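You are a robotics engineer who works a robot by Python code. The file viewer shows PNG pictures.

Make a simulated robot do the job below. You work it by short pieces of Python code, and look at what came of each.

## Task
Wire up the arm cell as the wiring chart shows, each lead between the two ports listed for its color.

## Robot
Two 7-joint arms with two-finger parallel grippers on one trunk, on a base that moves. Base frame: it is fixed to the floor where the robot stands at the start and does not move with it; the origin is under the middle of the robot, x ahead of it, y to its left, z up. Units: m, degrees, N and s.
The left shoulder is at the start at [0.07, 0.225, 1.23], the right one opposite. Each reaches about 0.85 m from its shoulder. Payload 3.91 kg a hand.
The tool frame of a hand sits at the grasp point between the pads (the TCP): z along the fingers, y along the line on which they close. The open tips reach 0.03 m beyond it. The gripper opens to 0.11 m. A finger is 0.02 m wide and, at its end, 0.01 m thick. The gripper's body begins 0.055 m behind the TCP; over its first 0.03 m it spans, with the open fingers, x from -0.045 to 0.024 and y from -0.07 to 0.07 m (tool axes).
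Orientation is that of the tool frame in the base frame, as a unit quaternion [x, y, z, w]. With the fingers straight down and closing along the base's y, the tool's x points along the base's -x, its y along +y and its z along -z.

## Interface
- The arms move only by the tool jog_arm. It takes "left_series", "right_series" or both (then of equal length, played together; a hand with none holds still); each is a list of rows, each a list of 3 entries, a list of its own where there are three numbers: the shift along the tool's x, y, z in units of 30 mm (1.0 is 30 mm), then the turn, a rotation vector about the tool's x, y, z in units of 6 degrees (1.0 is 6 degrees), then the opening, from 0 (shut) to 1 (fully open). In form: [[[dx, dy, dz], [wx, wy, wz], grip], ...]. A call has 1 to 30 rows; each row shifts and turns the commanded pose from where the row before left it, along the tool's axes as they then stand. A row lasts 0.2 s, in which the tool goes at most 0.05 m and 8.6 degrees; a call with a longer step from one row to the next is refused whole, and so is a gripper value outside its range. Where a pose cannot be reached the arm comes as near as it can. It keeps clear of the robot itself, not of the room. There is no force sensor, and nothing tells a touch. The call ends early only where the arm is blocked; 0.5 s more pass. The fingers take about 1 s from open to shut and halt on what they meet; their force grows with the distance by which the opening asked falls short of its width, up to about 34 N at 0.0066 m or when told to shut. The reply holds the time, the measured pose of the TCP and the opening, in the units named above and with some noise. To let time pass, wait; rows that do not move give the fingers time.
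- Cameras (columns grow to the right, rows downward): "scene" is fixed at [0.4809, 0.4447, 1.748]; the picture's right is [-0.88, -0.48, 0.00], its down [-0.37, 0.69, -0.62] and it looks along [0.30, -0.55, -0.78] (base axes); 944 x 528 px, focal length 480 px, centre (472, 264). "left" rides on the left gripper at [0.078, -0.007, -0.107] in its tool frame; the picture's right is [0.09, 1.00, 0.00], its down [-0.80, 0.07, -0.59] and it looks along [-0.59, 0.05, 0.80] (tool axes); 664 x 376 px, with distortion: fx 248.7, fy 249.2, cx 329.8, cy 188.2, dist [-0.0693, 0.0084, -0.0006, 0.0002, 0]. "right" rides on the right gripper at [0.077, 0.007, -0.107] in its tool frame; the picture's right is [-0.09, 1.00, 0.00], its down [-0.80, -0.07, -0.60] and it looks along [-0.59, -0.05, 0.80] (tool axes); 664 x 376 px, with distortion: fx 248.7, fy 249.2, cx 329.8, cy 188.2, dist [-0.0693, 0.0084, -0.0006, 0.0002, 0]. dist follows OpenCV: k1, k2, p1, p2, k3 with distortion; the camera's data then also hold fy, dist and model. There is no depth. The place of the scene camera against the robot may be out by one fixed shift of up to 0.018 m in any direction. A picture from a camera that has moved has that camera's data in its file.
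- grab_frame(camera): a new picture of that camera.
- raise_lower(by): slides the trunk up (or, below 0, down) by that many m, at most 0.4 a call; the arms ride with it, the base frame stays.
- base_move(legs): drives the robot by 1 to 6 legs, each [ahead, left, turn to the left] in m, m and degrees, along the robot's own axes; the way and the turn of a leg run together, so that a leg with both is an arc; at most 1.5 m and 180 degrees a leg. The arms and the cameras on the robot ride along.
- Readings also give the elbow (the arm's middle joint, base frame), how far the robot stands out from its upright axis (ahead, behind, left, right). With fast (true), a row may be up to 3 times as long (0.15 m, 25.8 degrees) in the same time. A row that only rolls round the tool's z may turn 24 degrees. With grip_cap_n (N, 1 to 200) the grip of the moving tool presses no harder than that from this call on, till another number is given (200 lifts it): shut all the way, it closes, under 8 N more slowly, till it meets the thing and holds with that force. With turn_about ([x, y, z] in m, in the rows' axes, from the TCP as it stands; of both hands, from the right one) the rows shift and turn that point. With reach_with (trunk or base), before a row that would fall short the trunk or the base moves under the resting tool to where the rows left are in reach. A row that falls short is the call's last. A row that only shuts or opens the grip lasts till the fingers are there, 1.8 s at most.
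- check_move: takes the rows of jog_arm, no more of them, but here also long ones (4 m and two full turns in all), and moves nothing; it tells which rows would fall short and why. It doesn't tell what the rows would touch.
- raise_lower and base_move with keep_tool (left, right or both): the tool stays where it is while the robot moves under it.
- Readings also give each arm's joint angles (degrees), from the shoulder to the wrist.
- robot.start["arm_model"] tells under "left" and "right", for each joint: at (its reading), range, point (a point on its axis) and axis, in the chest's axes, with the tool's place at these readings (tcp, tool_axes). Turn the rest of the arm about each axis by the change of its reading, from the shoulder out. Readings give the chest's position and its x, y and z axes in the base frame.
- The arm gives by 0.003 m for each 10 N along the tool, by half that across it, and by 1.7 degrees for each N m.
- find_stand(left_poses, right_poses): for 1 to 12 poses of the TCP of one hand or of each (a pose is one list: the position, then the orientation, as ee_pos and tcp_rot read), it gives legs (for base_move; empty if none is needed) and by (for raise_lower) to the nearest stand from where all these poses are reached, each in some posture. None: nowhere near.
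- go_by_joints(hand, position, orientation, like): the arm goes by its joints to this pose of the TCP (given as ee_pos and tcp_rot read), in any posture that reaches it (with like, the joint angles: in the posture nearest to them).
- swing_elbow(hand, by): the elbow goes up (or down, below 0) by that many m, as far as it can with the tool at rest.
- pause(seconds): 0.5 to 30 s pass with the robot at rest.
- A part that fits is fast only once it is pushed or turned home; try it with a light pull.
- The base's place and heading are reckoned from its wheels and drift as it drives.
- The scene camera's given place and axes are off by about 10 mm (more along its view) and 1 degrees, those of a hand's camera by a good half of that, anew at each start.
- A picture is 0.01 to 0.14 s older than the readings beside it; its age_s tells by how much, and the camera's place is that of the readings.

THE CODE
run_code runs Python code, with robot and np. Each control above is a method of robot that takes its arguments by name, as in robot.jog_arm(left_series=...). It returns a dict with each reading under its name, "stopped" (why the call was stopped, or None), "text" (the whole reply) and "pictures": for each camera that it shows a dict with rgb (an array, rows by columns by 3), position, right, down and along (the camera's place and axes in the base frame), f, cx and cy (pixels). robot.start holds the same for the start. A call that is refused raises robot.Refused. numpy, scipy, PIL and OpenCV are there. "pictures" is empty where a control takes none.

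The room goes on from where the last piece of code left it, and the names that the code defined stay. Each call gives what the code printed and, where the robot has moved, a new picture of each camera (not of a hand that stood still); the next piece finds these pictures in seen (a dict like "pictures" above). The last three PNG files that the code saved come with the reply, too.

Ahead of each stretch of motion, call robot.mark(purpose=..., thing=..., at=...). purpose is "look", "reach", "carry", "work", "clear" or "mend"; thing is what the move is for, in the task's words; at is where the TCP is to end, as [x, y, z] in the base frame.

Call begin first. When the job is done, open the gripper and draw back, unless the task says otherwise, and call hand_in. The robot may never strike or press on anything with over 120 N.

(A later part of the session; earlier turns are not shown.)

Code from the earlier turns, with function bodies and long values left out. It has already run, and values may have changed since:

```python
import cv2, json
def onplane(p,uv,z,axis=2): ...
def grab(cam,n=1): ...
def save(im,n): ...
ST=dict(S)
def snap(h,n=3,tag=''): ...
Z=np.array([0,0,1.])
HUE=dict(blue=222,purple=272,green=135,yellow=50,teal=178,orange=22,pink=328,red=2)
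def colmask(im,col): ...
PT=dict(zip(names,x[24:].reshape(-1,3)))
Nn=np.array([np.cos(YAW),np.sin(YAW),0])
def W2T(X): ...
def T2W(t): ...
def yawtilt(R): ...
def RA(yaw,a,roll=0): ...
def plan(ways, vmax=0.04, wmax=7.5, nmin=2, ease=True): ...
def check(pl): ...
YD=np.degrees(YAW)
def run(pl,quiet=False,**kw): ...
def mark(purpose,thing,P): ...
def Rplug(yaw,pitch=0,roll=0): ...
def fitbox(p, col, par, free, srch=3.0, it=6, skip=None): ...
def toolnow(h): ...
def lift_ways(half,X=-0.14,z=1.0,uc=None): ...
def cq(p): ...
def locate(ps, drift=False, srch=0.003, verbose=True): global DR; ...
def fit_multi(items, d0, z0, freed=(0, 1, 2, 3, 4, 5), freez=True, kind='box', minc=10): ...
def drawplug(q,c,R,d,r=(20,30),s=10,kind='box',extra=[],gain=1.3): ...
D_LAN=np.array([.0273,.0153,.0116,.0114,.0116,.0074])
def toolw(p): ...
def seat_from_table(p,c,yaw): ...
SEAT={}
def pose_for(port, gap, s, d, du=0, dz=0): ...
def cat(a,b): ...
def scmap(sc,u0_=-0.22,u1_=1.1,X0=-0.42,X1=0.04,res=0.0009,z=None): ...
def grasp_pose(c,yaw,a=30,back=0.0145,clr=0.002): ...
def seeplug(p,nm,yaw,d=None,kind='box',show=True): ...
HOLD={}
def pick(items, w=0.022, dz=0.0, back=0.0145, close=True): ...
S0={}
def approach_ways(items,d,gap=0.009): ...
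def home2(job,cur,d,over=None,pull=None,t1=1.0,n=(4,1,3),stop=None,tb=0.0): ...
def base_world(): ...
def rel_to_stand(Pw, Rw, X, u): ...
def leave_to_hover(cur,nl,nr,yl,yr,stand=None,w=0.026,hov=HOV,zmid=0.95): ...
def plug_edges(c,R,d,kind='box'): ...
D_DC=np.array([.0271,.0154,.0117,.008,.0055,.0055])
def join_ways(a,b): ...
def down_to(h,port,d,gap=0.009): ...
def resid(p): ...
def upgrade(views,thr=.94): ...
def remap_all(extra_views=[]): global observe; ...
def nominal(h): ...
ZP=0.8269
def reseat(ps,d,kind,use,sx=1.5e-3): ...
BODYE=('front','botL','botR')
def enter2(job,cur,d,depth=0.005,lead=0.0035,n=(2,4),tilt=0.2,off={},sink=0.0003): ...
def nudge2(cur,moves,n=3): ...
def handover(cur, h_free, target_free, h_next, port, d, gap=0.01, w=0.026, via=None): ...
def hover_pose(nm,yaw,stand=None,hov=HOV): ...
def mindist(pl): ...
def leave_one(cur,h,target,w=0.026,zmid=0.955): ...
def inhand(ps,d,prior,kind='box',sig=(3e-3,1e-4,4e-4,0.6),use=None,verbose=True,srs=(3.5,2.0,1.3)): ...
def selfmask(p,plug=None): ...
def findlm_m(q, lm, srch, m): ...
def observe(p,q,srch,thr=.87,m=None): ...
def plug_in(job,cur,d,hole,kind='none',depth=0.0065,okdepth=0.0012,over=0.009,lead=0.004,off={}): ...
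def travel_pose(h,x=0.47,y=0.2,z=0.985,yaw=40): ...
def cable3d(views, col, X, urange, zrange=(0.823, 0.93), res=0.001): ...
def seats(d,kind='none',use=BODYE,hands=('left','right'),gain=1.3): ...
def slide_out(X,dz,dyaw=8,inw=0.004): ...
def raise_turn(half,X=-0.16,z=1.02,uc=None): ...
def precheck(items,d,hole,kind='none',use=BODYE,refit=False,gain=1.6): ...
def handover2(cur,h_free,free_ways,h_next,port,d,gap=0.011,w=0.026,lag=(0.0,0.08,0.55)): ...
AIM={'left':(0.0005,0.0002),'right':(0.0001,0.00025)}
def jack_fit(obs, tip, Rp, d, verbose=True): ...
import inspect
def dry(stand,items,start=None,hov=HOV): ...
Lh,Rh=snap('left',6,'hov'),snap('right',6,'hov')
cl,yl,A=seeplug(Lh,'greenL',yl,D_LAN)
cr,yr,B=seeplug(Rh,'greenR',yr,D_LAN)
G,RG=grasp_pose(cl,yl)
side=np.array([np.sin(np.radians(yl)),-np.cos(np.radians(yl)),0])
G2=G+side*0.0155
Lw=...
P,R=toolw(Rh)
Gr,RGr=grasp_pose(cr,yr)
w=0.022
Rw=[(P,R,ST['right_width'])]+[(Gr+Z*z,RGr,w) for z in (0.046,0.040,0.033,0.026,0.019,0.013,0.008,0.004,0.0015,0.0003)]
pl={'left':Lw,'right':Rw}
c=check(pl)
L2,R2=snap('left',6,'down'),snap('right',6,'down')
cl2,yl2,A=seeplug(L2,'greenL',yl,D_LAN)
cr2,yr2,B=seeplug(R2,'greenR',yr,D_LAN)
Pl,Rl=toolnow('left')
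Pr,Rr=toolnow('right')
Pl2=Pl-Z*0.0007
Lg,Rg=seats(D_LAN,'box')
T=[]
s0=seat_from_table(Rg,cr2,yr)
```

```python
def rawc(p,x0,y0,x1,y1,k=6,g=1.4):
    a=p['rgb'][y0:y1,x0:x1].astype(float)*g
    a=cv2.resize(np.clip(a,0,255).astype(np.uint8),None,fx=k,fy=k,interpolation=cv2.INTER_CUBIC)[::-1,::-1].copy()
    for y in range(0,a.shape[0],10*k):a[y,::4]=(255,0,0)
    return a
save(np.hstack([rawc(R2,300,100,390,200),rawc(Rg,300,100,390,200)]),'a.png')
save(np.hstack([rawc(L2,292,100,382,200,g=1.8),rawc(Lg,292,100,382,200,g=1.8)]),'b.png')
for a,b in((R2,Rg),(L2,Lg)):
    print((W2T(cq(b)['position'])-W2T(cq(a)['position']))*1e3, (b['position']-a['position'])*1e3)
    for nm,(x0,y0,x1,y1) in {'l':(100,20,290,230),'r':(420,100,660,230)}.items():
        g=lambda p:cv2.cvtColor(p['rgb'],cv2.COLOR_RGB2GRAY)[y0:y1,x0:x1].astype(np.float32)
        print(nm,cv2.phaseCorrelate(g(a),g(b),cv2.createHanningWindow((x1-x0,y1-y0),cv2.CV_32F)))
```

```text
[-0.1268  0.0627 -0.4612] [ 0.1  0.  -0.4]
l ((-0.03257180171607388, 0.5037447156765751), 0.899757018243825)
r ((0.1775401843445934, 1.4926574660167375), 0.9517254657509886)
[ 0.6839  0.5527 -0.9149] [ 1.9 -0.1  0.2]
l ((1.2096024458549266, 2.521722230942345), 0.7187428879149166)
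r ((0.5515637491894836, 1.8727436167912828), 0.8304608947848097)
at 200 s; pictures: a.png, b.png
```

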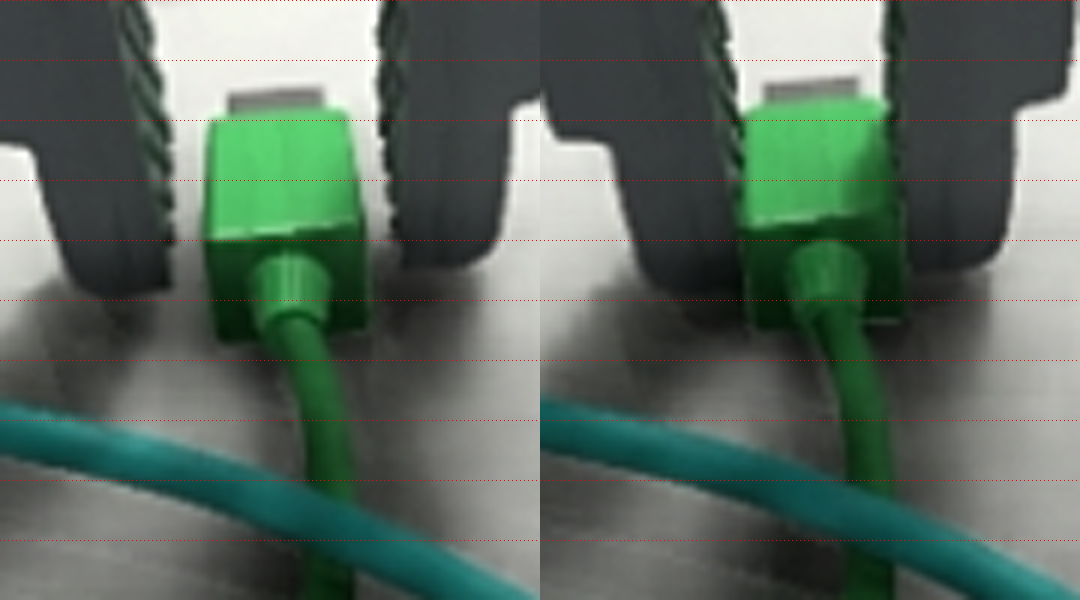

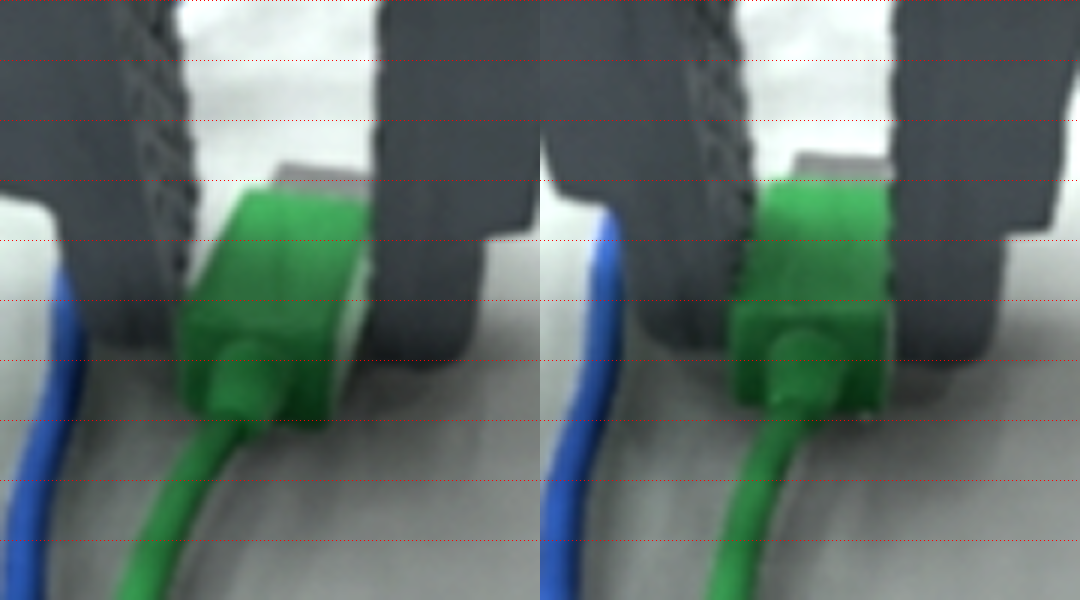

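```python
SEAT['right']=np.array([0.0144,0,-0.0257,-0.1]);S0['right']=SEAT['right'].copy()
Pl,Rl=toolnow('left');Pr,Rr=toolnow('right')
def W(t,y):return (T2W(t),RA(YD+y,30),0)
ways={'left':[(Pl,Rl,0),W([-0.097,0.296,0.870],85),W([-0.099,0.305,0.886],79),W([-0.103,0.365,0.918],42),W([-0.088,0.430,0.922],0)],
      'right':[(Pr,Rr,0),W([-0.208,0.727,0.871],-98),W([-0.262,0.705,0.893],-90),W([-0.238,0.688,0.942],-46),W([-0.135,0.665,0.945],0)]}
pl=plan(ways,vmax=0.03,wmax=7);c=check(pl);print(c['text'][:300]);mindist(pl)
for a,b in zip(pl['left'],pl['right']):print(W2T(a[0]).round(3),round(yawtilt(a[1])[0]-YD),W2T(b[0]).round(3),round(yawtilt(b[1])[0]-YD),round(np.linalg.norm(a[0]-b[0]),3))
```

```text
left 18 rows; clearance boxes 0.0290 table 0.0007
right 18 rows; clearance boxes 0.0990 table 0.0001
every row is in reach
every row is in reach
hands apart >= 0.096
[-0.097  0.294  0.854] 86 [-0.176  0.732  0.854] -98 0.446
[-0.097  0.294  0.862] 85 [-0.19   0.73   0.862] -98 0.446
[-0.097  0.297  0.873] 85 [-0.216  0.725  0.874] -98 0.444
[-0.098  0.301  0.881] 82 [-0.249  0.713  0.885] -94 0.439
[-0.099  0.306  0.887] 78 [-0.262  0.704  0.894] -89 0.43
[-0.1    0.313  0.893] 74 [-0.261  0.701  0.904] -84 0.42
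[-0.101  0.321  0.9  ] 69 [-0.258  0.698  0.914] -77 0.408
[-0.101  0.331  0.906] 63 [-0.255  0.696  0.923] -70 0.396
[-0.102  0.341  0.911] 57 [-0.25   0.694  0.932] -63 0.383
[-0.103  0.352  0.915] 50 [-0.245  0.692  0.938] -55 0.369
[-0.103  0.362  0.918] 44 [-0.24   0.689  0.942] -48 0.355
[-0.103  0.371  0.919] 38 [-0.233  0.686  0.943] -41 0.341
[-0.102  0.381  0.92 ] 32 [-0.223  0.683  0.943] -35 0.326
[-0.1   0.39  0.92] 26 [-0.21   0.679  0.944] -28 0.31
[-0.098  0.4    0.921] 20 [-0.195  0.676  0.944] -21 0.294
[-0.095  0.41   0.922] 13 [-0.177  0.673  0.945] -14 0.276
[-0.092  0.419  0.922] 7 [-0.158  0.669  0.945] -7 0.259
[-0.089  0.427  0.922] 2 [-0.142  0.666  0.945] -2 0.247
[-0.088  0.43   0.922] 0 [-0.135  0.665  0.945] 0 0.241
at 200 s; pictures: scene
```

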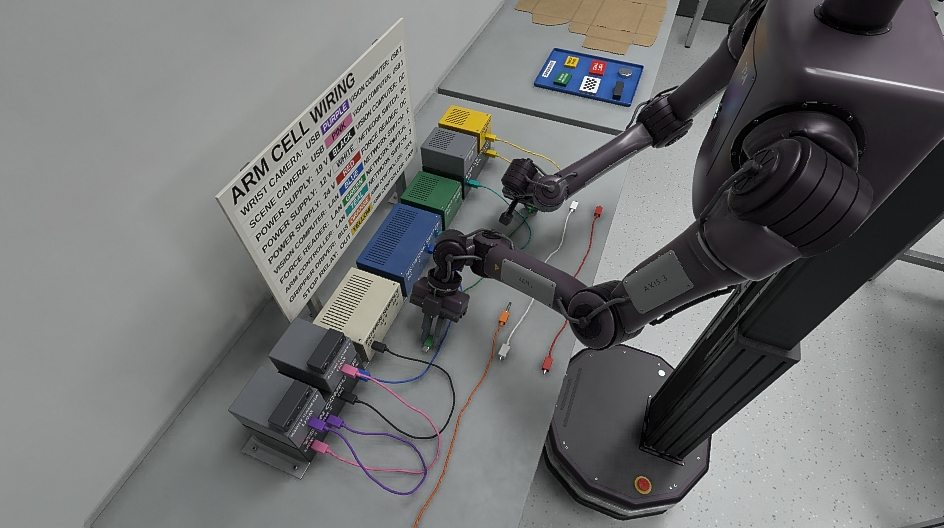

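```python
mark('carry','green lead to switch port 1 and force reader LAN',pl['right'][-1][0]);r=run(pl)
Lp,Rp_=snap('left',6,'mid'),snap('right',6,'mid');locate([Lp,Rp_],drift=True,srch=0.006)
s=grab('scene',3);a=s['rgb'][150:400,380:620];save(cv2.resize(a,None,fx=4,fy=4,interpolation=cv2.INTER_CUBIC),'a.png')
```

```text
left T [-0.0892  0.431   0.9217] err mm [-1.2  1.  -0.3] ypr [ 7.26 29.93 -0.17] w 0.0151 q [4.7, 11.3, -29.8, 93.4, 7.6, -65.6, 24.4]
right T [-0.1354  0.664   0.9439] err mm [-0.4 -1.  -1.1] ypr [ 7.03 30.15  0.09] w 0.0148 q [-2.8, 18.9, -30.1, 106.7, 6.8, -69.1, 29.1]
loc left 31 rms px 0.09 nudge mm [ 0.3 -0.3  0.4] deg [ 0.03  0.04 -0.05] DR [-0.0124  0.004   0.0272]
loc right 20 rms px 0.05 nudge mm [-0.2  0.3  0.2] deg [ 0.   -0.01  0.08] DR [-0.0124  0.004   0.0272]
at 204 s; pictures: scene, right, left, a.png
```

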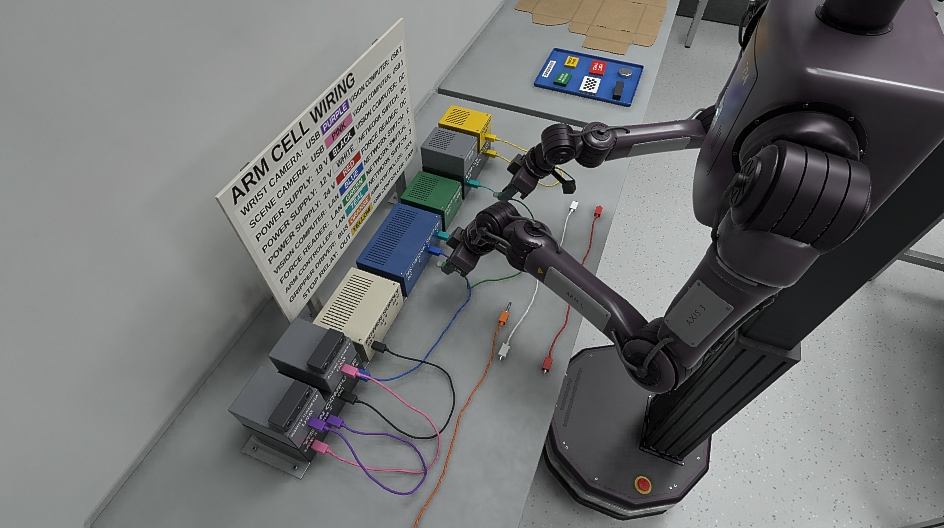

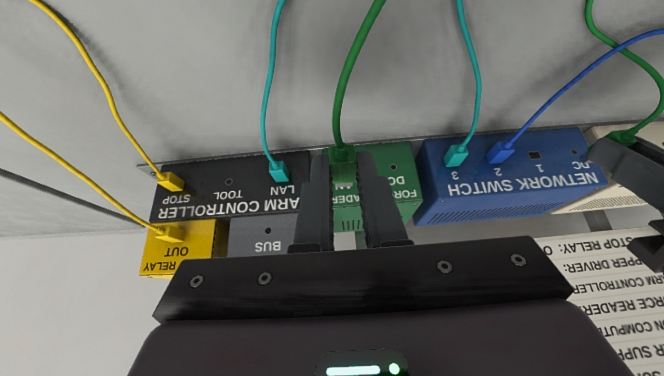

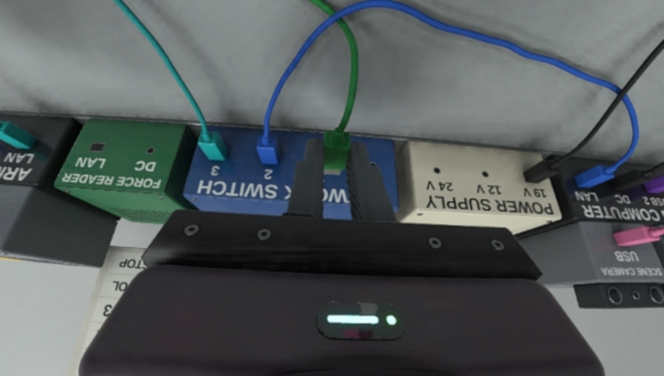

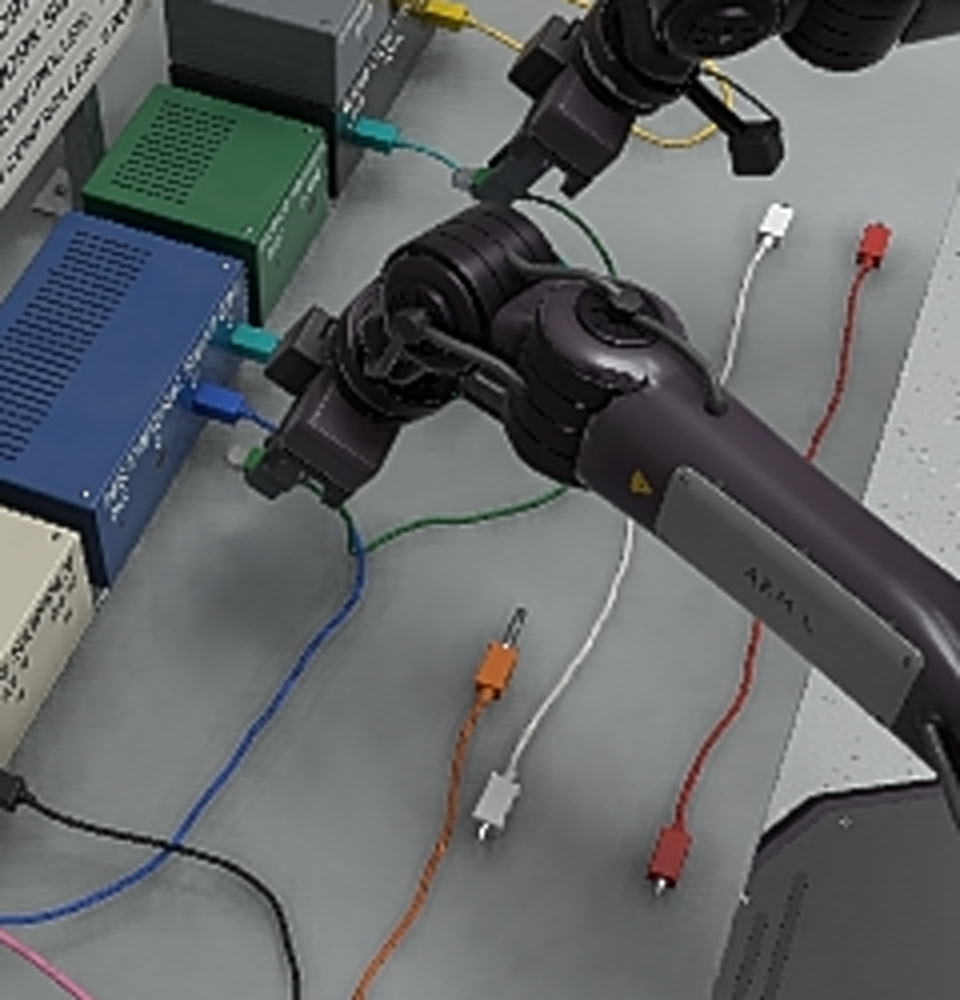

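```python
ways=approach_ways({'left':(Lp,'n1'),'right':(Rp_,'flan')},D_LAN)
a,b,c_=ways['left'];ways['left']=[a,((a[0]+c_[0])/2-Nn*0.002+Z*0.001,c_[1],0),c_]
pl=plan(ways,vmax=0.025);c=check(pl);print(c['text'][:200]);mindist(pl);assert 'every row' in c['text']
mark('carry','green lead to switch port 1 and force reader LAN',pl['right'][-1][0]);r=run(pl)
JOB={'left':'n1','right':'flan'};cur=precheck(JOB,D_LAN,'lan',kind='box')
```

```text
left 6 rows; clearance boxes 0.0246 table 0.0348
right 6 rows; clearance boxes 0.0248 table 0.0336
every row is in reach
every row is in reach
hands apart >= 0.082
left T [-0.0489  0.4353  0.8909] err mm [-0.6 -1.8  2.6] ypr [ 7.29 30.28  0.02] w 0.0151 q [11.2, 7.3, -29.4, 79.8, 6.4, -59.2, 24.4]
right T [-0.0495  0.659   0.8879] err mm [-1.  -0.6  0.8] ypr [ 7.28 30.03 -0.02] w 0.0148 q [10.1, 9.7, -27.0, 81.2, 1.9, -58.9, 27.2]
loc left 18 rms px 0.10 nudge mm [ 0.9 -0.5 -0.6] deg [0.02 0.01 0.01] DR 
seat mm [ 14.31  -0.   -26.89] pitch -0.12 [('front', 0.11), ('botL', -0.1), ('botR', -0.13)]
left n1 tip-port mm [-8.71 -1.36  2.17] yaw,tilt,roll [0.12 0.28 0.04] seat change [ 0.06 -0.   -0.03 -0.09]
loc right 25 rms px 0.07 nudge mm [ 1.1 -0.5 -0.1] deg [-0.    0.01  0.02] DR 
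seat mm [ 14.31   0.   -25.81] pitch -0.33 [('front', 0.94), ('botL', -0.11), ('botR', -0.39)]
right flan tip-port mm [-9.04 -0.06  0.68] yaw,tilt,roll [ 0.12  0.02 -0.02] seat change [-0.09  0.   -0.11 -0.23]
lean 3.6
at 205 s; pictures: scene, right, left, pre.png
```

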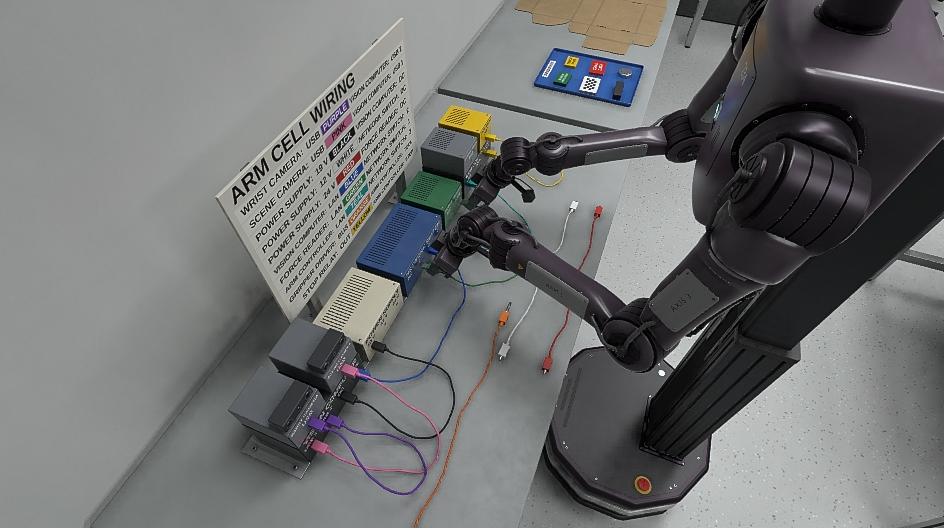

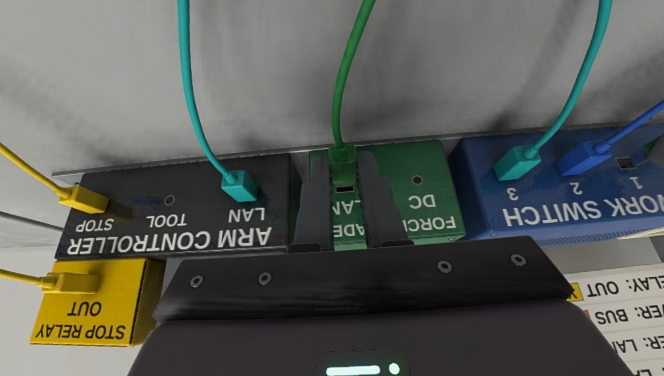

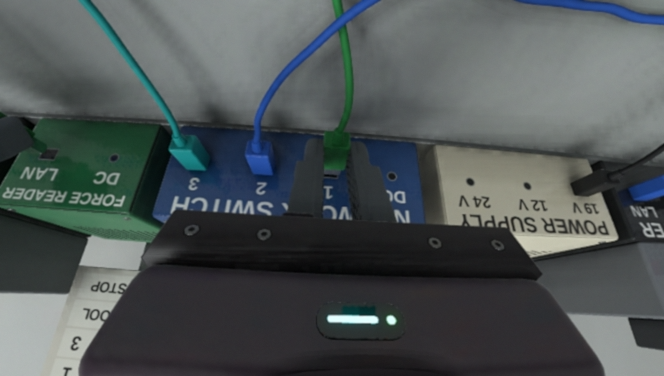

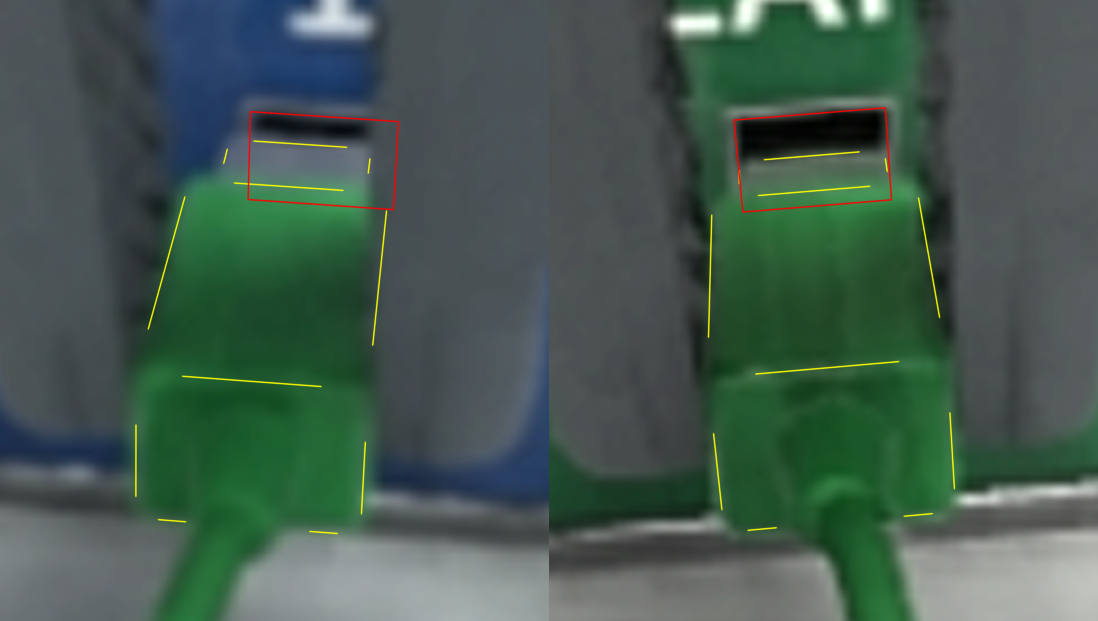

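```python
print(AIM)
cur=plug_in(JOB,cur,D_LAN,'lan',kind='none',off=AIM)
```

```text
{'left': (0.0005, 0.0002), 'right': (0.0001, 0.00025)}
left n1 tip-port mm [ 4.46  0.55 -0.34] cmd 6.5 yaw,tilt,roll [0.15 0.45 0.08] seat change mm [0.11 0.28] pitch 1.9 lm 15
right flan tip-port mm [ 5.41 -0.29 -0.53] cmd 6.5 yaw,tilt,roll [0.07 0.31 0.07] seat change mm [-0.55  0.18] pitch 2.7 lm 22
lean 1.8 t 207.0
left n1 tip-port mm [11.17  0.51 -0.27] cmd 8.0 yaw,tilt,roll [-0.05  0.39 -0.08] seat change mm [-0.18  0.23] pitch 1.9 lm 18
right flan tip-port mm [11.75 -0.24 -0.44] cmd 8.0 yaw,tilt,roll [ 0.1   0.1  -0.15] seat change mm [-0.61  0.17] pitch 2.4 lm 22
lean 4.8 t 209.0
at 209 s; pictures: scene, right, left, a.png
```

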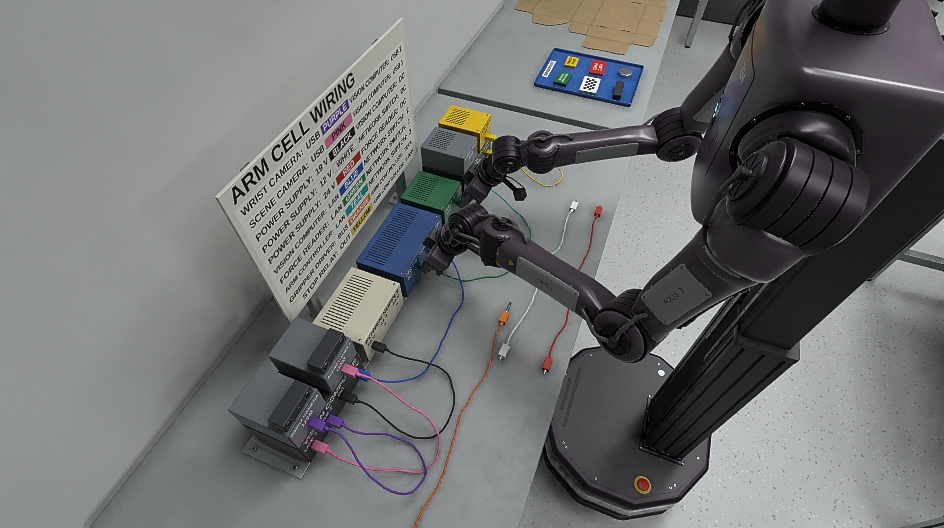

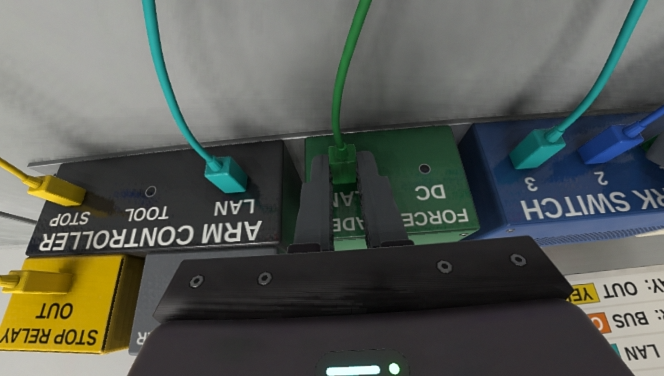

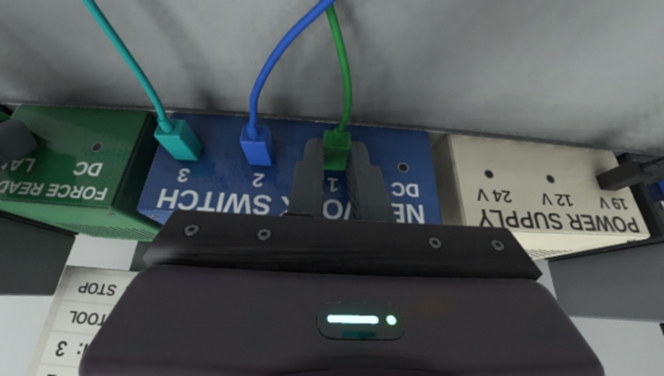

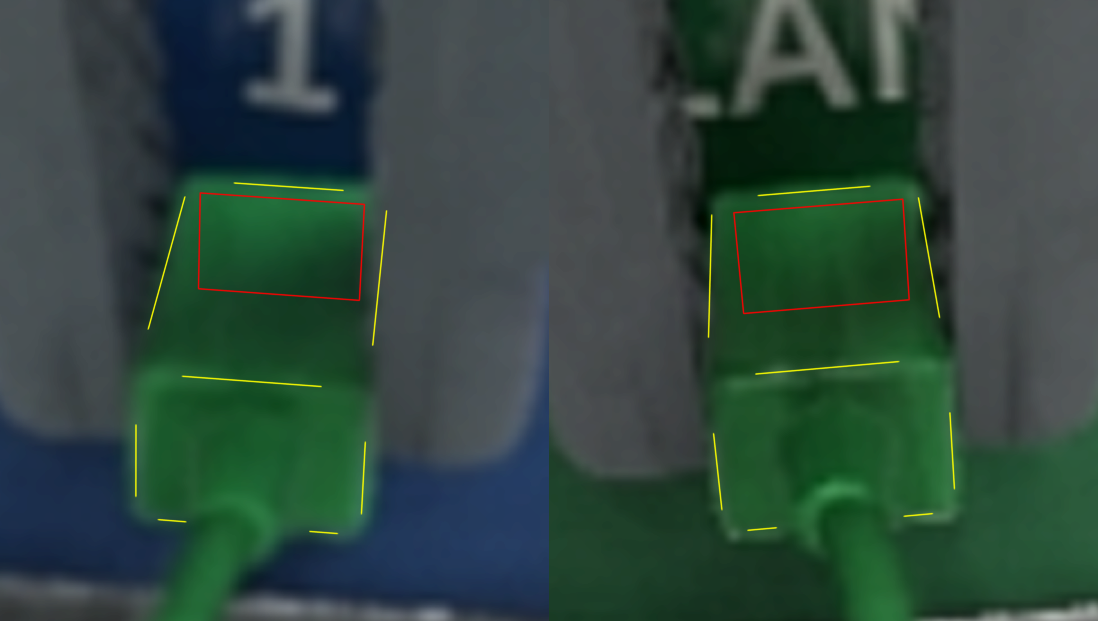

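```python
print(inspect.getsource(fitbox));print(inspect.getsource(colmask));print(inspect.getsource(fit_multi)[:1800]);print(HUE)
for nm,obs in(('whiteL',[(Lh,(568,47)),(L2,(617,122))]),('whiteR',[(Rh,(242,155)),(R2,(237,203))])):
    for p,uv in obs:print(nm,W2T(onplane(cq(p),np.array(uv,float),ZP+0.002)).round(4),W2T(PT[nm]).round(4))
q=cq(Lh);a=onplane(q,np.array((545,68.)),ZP);b=onplane(q,np.array((590,28.)),ZP);d=W2T(a)-W2T(b);print(np.degrees(np.arctan2(-d[1],d[0])))
q=cq(Rh);a=onplane(q,np.array((247,164.)),ZP);b=onplane(q,np.array((236,146.)),ZP);d=W2T(a)-W2T(b);print(np.degrees(np.arctan2(-d[1],d[0])))
```

```text
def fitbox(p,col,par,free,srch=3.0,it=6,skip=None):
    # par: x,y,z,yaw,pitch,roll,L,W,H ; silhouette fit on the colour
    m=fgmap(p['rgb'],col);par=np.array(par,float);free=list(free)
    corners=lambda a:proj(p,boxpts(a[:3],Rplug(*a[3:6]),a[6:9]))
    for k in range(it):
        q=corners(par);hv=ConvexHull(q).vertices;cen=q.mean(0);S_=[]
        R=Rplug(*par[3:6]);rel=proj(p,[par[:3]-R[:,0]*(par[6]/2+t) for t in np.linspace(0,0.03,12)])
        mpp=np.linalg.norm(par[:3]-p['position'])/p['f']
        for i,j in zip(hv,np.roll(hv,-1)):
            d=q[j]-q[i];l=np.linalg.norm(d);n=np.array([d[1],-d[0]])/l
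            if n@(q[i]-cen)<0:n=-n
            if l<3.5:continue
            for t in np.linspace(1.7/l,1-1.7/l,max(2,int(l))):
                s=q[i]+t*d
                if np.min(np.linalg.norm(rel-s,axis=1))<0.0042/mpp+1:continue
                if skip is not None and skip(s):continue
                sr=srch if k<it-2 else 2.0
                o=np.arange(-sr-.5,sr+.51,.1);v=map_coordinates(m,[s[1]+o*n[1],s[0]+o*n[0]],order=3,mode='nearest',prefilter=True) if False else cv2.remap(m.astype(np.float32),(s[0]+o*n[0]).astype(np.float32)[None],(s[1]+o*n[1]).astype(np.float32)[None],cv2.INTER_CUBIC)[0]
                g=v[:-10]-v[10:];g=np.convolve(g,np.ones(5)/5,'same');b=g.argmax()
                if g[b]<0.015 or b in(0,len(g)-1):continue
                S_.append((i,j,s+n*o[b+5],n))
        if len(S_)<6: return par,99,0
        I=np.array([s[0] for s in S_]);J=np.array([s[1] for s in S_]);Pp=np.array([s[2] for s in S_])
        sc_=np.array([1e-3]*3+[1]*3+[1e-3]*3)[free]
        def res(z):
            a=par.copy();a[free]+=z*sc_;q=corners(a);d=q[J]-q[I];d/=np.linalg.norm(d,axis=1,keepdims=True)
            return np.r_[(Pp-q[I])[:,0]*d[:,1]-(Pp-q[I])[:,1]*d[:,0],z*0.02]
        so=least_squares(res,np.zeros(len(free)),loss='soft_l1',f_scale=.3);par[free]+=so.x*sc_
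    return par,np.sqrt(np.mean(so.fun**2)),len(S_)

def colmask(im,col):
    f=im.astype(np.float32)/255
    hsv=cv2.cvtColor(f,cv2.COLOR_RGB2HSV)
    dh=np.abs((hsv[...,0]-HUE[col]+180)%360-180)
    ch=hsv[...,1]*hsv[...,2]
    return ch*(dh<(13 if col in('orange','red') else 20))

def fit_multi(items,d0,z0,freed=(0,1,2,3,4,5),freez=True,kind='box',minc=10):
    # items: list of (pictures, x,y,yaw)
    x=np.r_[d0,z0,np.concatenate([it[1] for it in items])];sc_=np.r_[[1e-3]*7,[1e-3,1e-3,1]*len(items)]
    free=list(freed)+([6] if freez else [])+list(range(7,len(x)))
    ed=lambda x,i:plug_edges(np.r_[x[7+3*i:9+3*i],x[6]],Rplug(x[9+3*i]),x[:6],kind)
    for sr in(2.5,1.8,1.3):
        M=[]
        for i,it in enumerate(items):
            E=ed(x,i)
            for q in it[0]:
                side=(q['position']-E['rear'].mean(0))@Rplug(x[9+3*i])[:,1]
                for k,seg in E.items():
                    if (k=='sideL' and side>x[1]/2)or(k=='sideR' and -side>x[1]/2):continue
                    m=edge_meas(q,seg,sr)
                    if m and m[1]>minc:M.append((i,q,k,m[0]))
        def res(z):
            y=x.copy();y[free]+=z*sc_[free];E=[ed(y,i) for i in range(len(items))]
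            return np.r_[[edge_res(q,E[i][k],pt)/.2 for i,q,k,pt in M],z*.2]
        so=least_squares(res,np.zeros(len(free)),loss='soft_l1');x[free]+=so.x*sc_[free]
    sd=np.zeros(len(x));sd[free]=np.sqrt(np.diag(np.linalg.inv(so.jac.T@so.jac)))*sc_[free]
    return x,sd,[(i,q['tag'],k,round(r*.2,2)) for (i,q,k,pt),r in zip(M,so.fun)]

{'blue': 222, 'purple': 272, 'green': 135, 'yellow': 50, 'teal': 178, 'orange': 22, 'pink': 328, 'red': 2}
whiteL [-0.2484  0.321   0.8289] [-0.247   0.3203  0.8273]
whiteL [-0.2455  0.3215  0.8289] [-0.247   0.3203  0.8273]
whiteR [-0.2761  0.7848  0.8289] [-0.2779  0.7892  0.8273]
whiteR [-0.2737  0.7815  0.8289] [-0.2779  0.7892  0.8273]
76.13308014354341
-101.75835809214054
at 209 s; pictures: none, as the robot has not moved
```

```python
TIPLEN=0.006
PT['whiteL']=T2W([-0.248,0.321,ZP]);PT['whiteR']=T2W([-0.276,0.787,ZP])
yl,yr=YD+78,YD-99
cl,yl,A=seeplug(Lh,'whiteL',yl,D_DC,'none');cr,yr,B=seeplug(Rh,'whiteR',yr,D_DC,'none');save(np.hstack([A,B]),'a.png')
print(yl-YD,yr-YD,W2T(base_world()[0]))
```

```text
whiteL sil [-0.2498  0.3188  0.8269] 86.6 0.41 edges [-0.2498  0.3189  0.8269] 87.0 rms 0.33 6
whiteR sil [-0.2785  0.7894  0.8269] -98.6 0.88 edges [-0.2785  0.7889  0.8269] -92.4 rms 0.12 6
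86.82989517375356 -95.53467148088247 [-0.6122  0.5392  0.    ]
at 209 s; pictures: a.png
```

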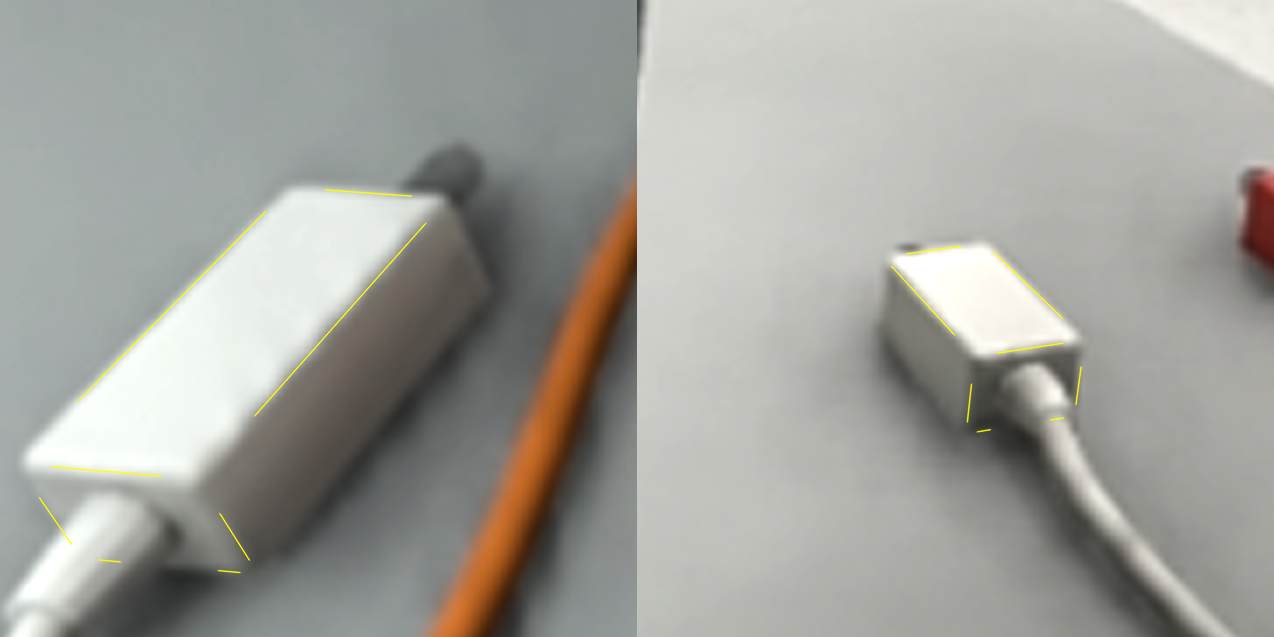

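```python
PT['whiteL']=cl;PT['whiteR']=cr;yr=YD-94
q=cq(Lh)
for uv in [(543,5),(530,38),(518,68),(500,92)]:print('orange',W2T(onplane(q,np.array(uv,float),0.823)).round(4))
pl=leave_to_hover(cur,'whiteL','whiteR',yl,yr,w=0.026,zmid=0.945)
ext={h:[v[-1],(v[-1][0]-Z*0.025,v[-1][1],0.022),(v[-1][0]-Z*0.05,v[-1][1],0.022)] for h,v in pl.items()}
c=check(cat(pl,ext));print(c['text'][:500]);mindist(pl);print(len(pl['left']))
```

```text
orange [-0.2221  0.3408  0.823 ]
orange [-0.2269  0.3218  0.823 ]
orange [-0.2325  0.3002  0.823 ]
orange [-0.2319  0.2786  0.823 ]
left 21 rows; clearance boxes 0.0075 table -0.0001
right 21 rows; clearance boxes 0.0070 table -0.0001
every row is in reach
every row is in reach
hands apart >= 0.058
20
at 209 s; pictures: scene
```

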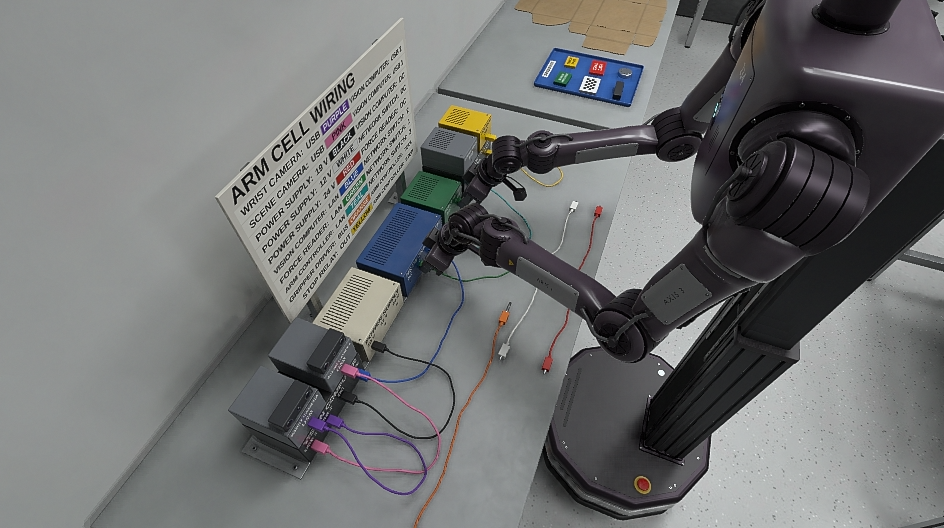

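```python
mark('clear','green lead',pl['left'][3][0]);
mark('reach','white lead plugs',grasp_pose(cl,yl)[0]);r=run(pl)
Lh,Rh=snap('left',6,'hov'),snap('right',6,'hov');locate([Lh,Rh])
cl,yl,A=seeplug(Lh,'whiteL',yl,D_DC,'none');cr,yr,B=seeplug(Rh,'whiteR',yr,D_DC,'none');save(np.hstack([A,B]),'a.png')
```

```text
left T [-0.2513  0.334   0.905 ] err mm [-0.8  0.6  1.6] ypr [94.06 29.92  0.27] w 0.026 q [24.8, 33.1, -79.2, 97.5, 63.3, -112.0, 91.2]
right T [-0.2773  0.7743  0.9043] err mm [ 0.2 -0.2  0.9] ypr [-87.17  29.72   0.02] w 0.0257 q [18.3, 38.7, -73.6, 102.4, 62.1, -111.9, 97.1]
loc left 7 rms px 0.11 nudge mm [-0.1 -0.4  0.2] deg [-0.04 -0.06  0.04] DR 
loc right 0 rms px 0.00 nudge mm [0. 0. 0.] deg [0. 0. 0.] DR 
whiteL sil [-0.2502  0.3186  0.8269] 86.2 0.49 edges [-0.25    0.319   0.8269] 89.5 rms 0.42 7
whiteR sil [-0.2791  0.7876  0.8269] -93.7 0.44 edges [-0.2792  0.7878  0.8269] -93.3 rms 0.57 7
at 214 s; pictures: scene, right, left, a.png
```

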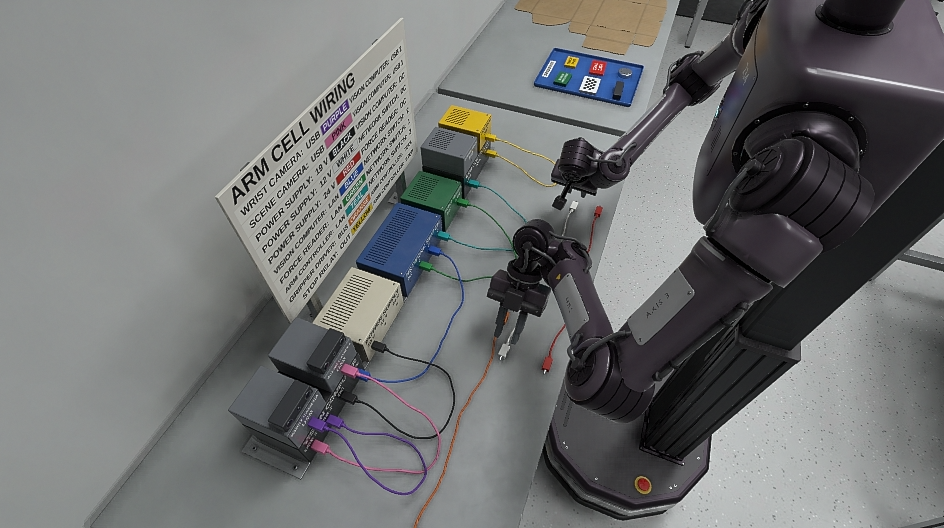

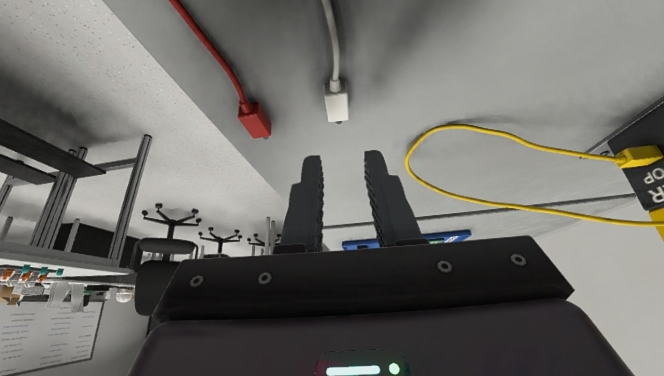

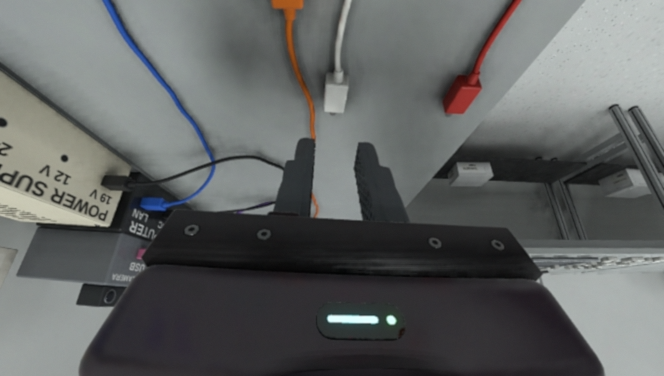

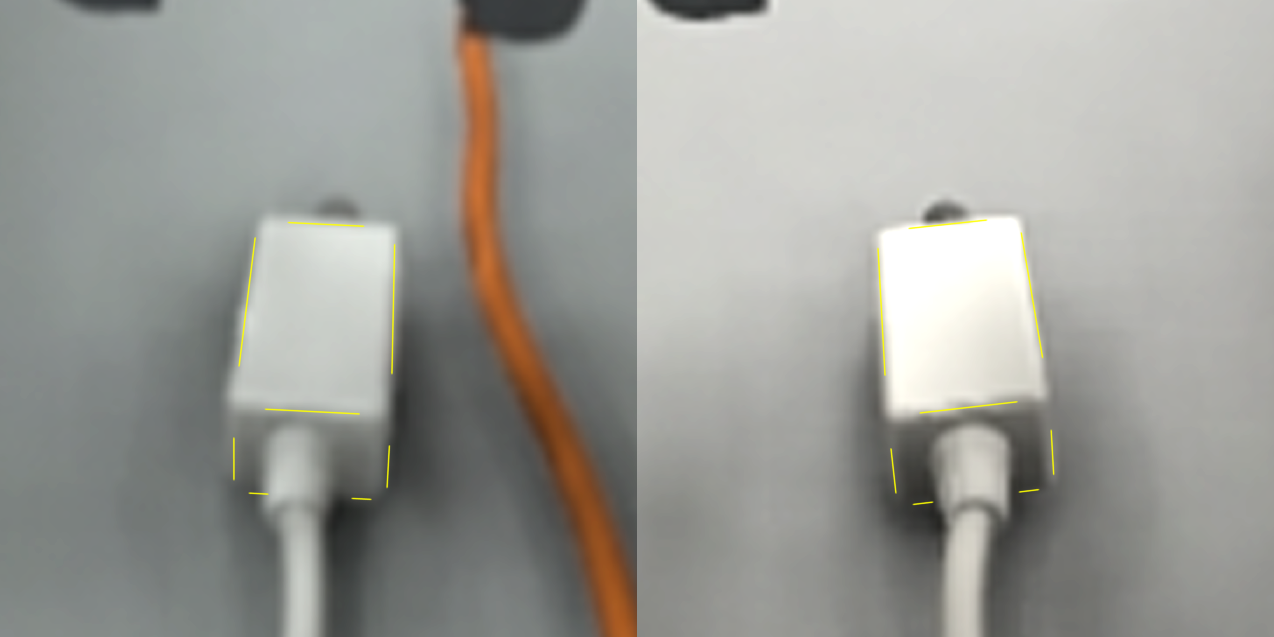

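```python
s=grab('scene',4);sc=scmap(s)
a=s['rgb'][170:330,410:610];save(cv2.resize(a,None,fx=5,fy=5,interpolation=cv2.INTER_CUBIC),'a.png')
for nm,uv in [('gL',(470,282)),('gL',(490,279)),('gL',(508,274)),('gR',(490,221)),('gR',(503,232)),('gR',(512,243)),('wh',(540,268)),('wh',(533,295))]:
    try:print(nm,uv,W2T(onplane(sc,np.array(uv,float),0.823)).round(3))
    except Exception as e:print(e);break
```

```text
'numpy.ndarray' object has no attribute 'get'
at 214 s; pictures: a.png
```

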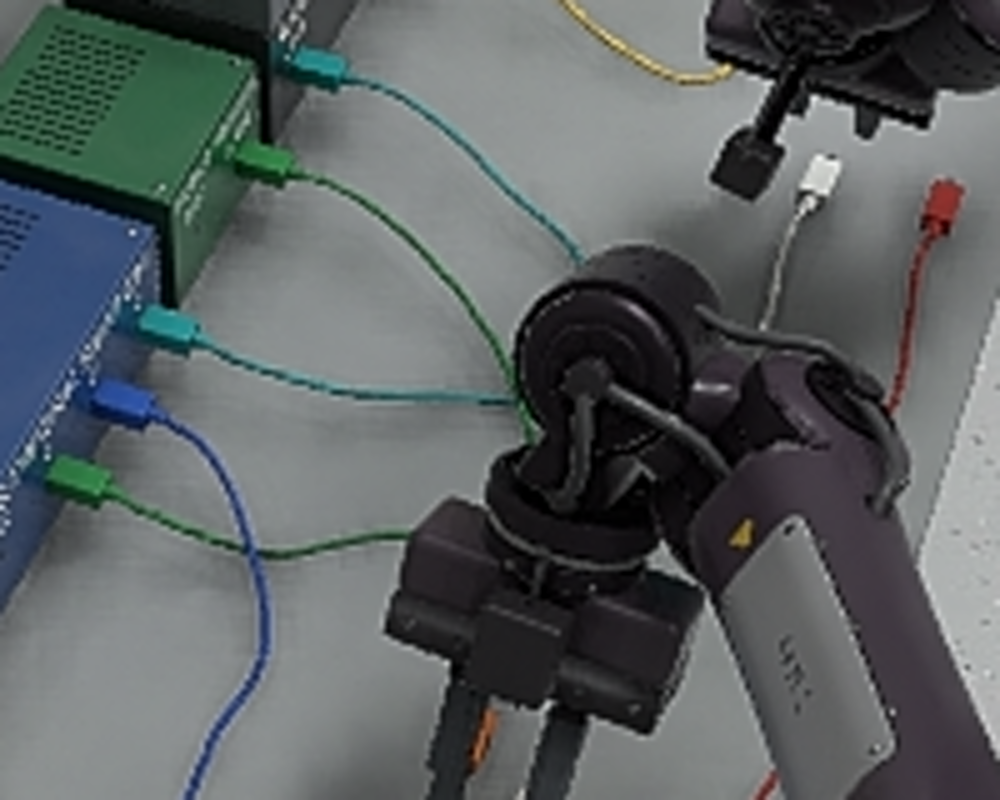

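```python
yl=YD+86.8
r=pick({'left':(Lh,cl-Nn*0.0004,yl),'right':(Rh,cr,yr)},w=0.0205,dz=0.0005)
HOLD['left']=(cl,yl)
Lg,Rg=seats(D_DC,'none')
```

```text
left T [-0.2511  0.3316  0.8542] err mm [ 0.1 -1.8  0.3] ypr [93.64 30.29  0.15] w 0.0151 q [16.8, 26.3, -71.8, 86.4, 65.4, -101.6, 84.7]
right T [-0.2784  0.7741  0.8558] err mm [-0.2  0.8  1.9] ypr [-86.07  30.34  -0.13] w 0.0147 q [11.9, 31.9, -68.5, 92.1, 64.0, -102.8, 91.6]
loc left 5 rms px 0.13 nudge mm [-0.  -0.6 -0.3] deg [-0.06 -0.   -0.  ] DR 
loc right 0 rms px 0.00 nudge mm [0. 0. 0.] deg [0. 0. 0.] DR 
left from table [ 13.22  -0.39 -26.91] -0.23
seat mm [ 13.    -0.   -26.48] pitch -0.05 [('front', -0.34), ('botL', 0.56), ('botR', 0.1)]
right from table [ 13.51   0.11 -28.99] -0.34
seat mm [ 13.94  -0.   -27.35] pitch -0.21 [('front', -0.18), ('botL', -0.12), ('botR', 1.16)]
at 216 s; pictures: scene, right, left, a.png
```

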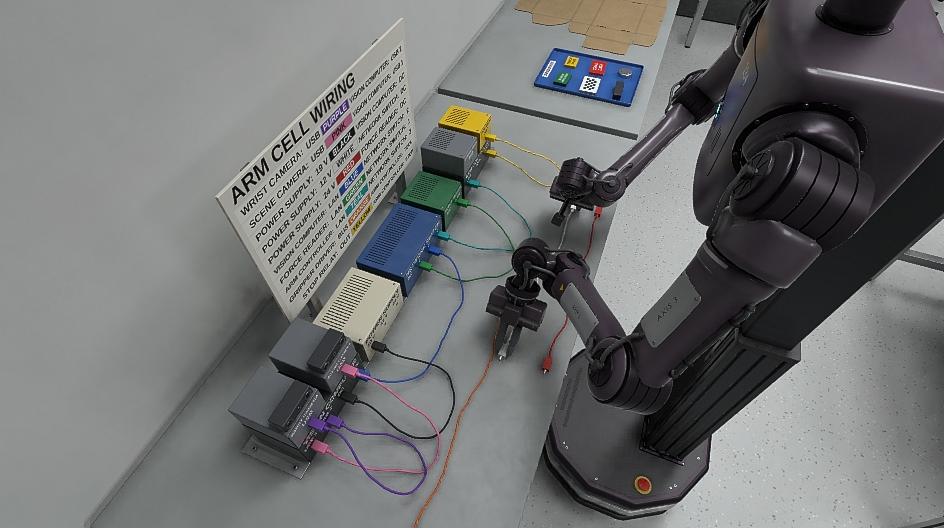

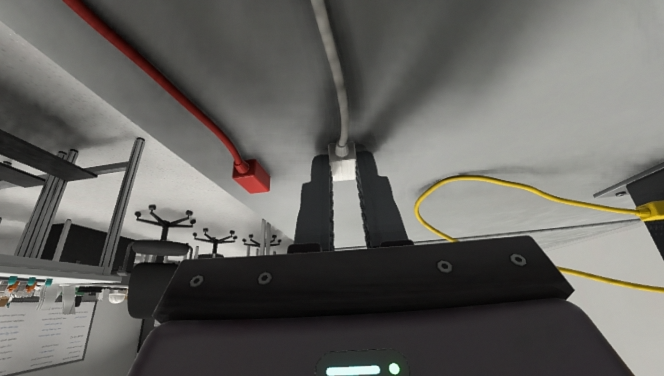

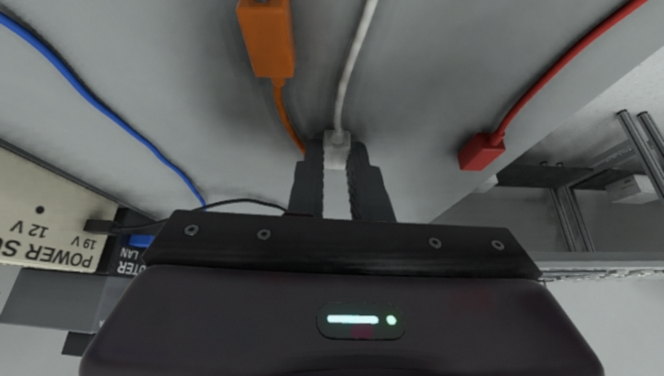

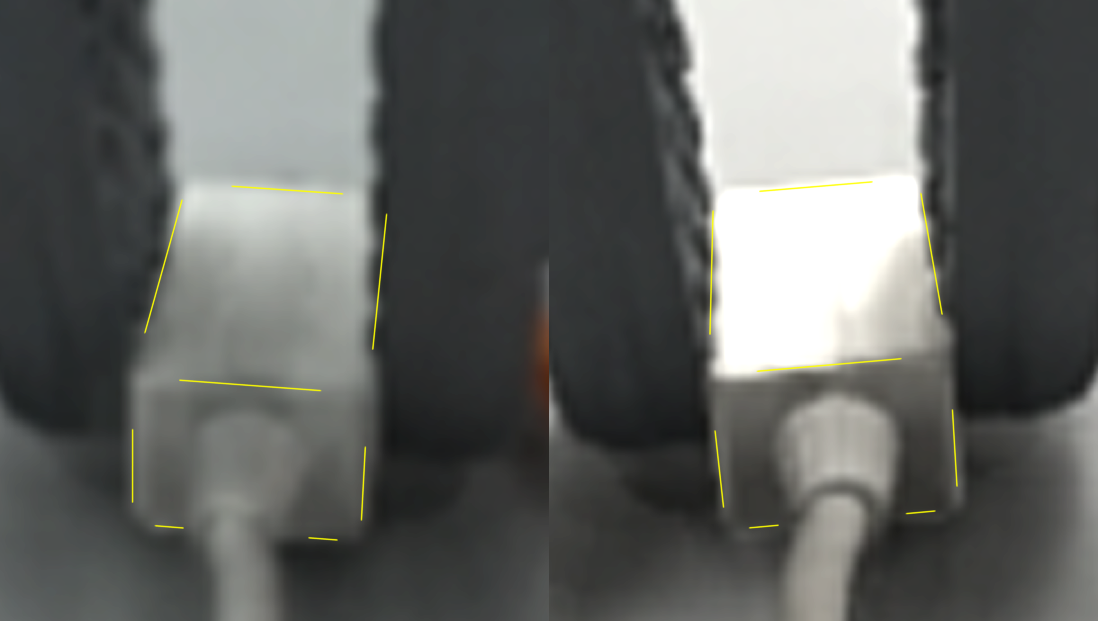

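```python
ub=W2T(base_world()[0])[1];stand=(-0.62,0.24)
ways=lift_ways(0.105,X=-0.135,z=1.03,uc=ub+0.115)
pl=plan(ways,vmax=0.035);c=check(pl);print(c['text'][:300]);mindist(pl);print(len(pl['left']))
# dry run of what follows at the next stand
def rs(P,R,w=0):return (*rel_to_stand(P,R,*stand),w)
oy=(YD+90,YD-90)
L=[ways['left'][0],ways['left'][2],ways['left'][3],rs(*pose_for('v12',0.009,SEAT['left'],D_DC)),rs(*pose_for('v12',-0.017,SEAT['left'],D_DC))]
Rr=[ways['right'][0],ways['right'][2],ways['right'][3],rs(T2W([-0.10,0.46,0.99]),RA(YD+8,30)),rs(T2W([-0.10,0.46,0.99]),RA(YD+8,30))]
p2=plan({'left':L,'right':Rr},vmax=0.045,wmax=8.3,ease=False);c=check(p2);print(c['text'][:300])
for h,nm,y in(('left','orangeL',oy[0]),('right','orangeR',oy[1]+3)):
    G,RG=grasp_pose(PT[nm],y);G,RG=rel_to_stand(G,RG,*stand);P,R=toolnow(h)
    p3=plan({h:[(P,R,0),((P+G)/2+Z*.06,RG,0),(G+Z*.05,RG,0),(G,RG,0)]},vmax=0.04,ease=False);c=check(p3);print(h,c['text'][:300])
```

```text
left 17 rows; clearance boxes 0.1516 table 0.0008
right 17 rows; clearance boxes 0.1173 table 0.0023
every row is in reach
every row is in reach
hands apart >= 0.030
18
left 19 rows; clearance boxes -0.0089 table 0.0008
right 19 rows; clearance boxes 0.0711 table 0.0023
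every row is in reach
every row is in reach
left 5 rows; clearance boxes 0.1533 table -0.0001
every row is in reach
left every row is in reach
right 5 rows; clearance boxes 0.1526 table -0.0001
every row is in reach
right every row is in reach
at 216 s; pictures: scene
```

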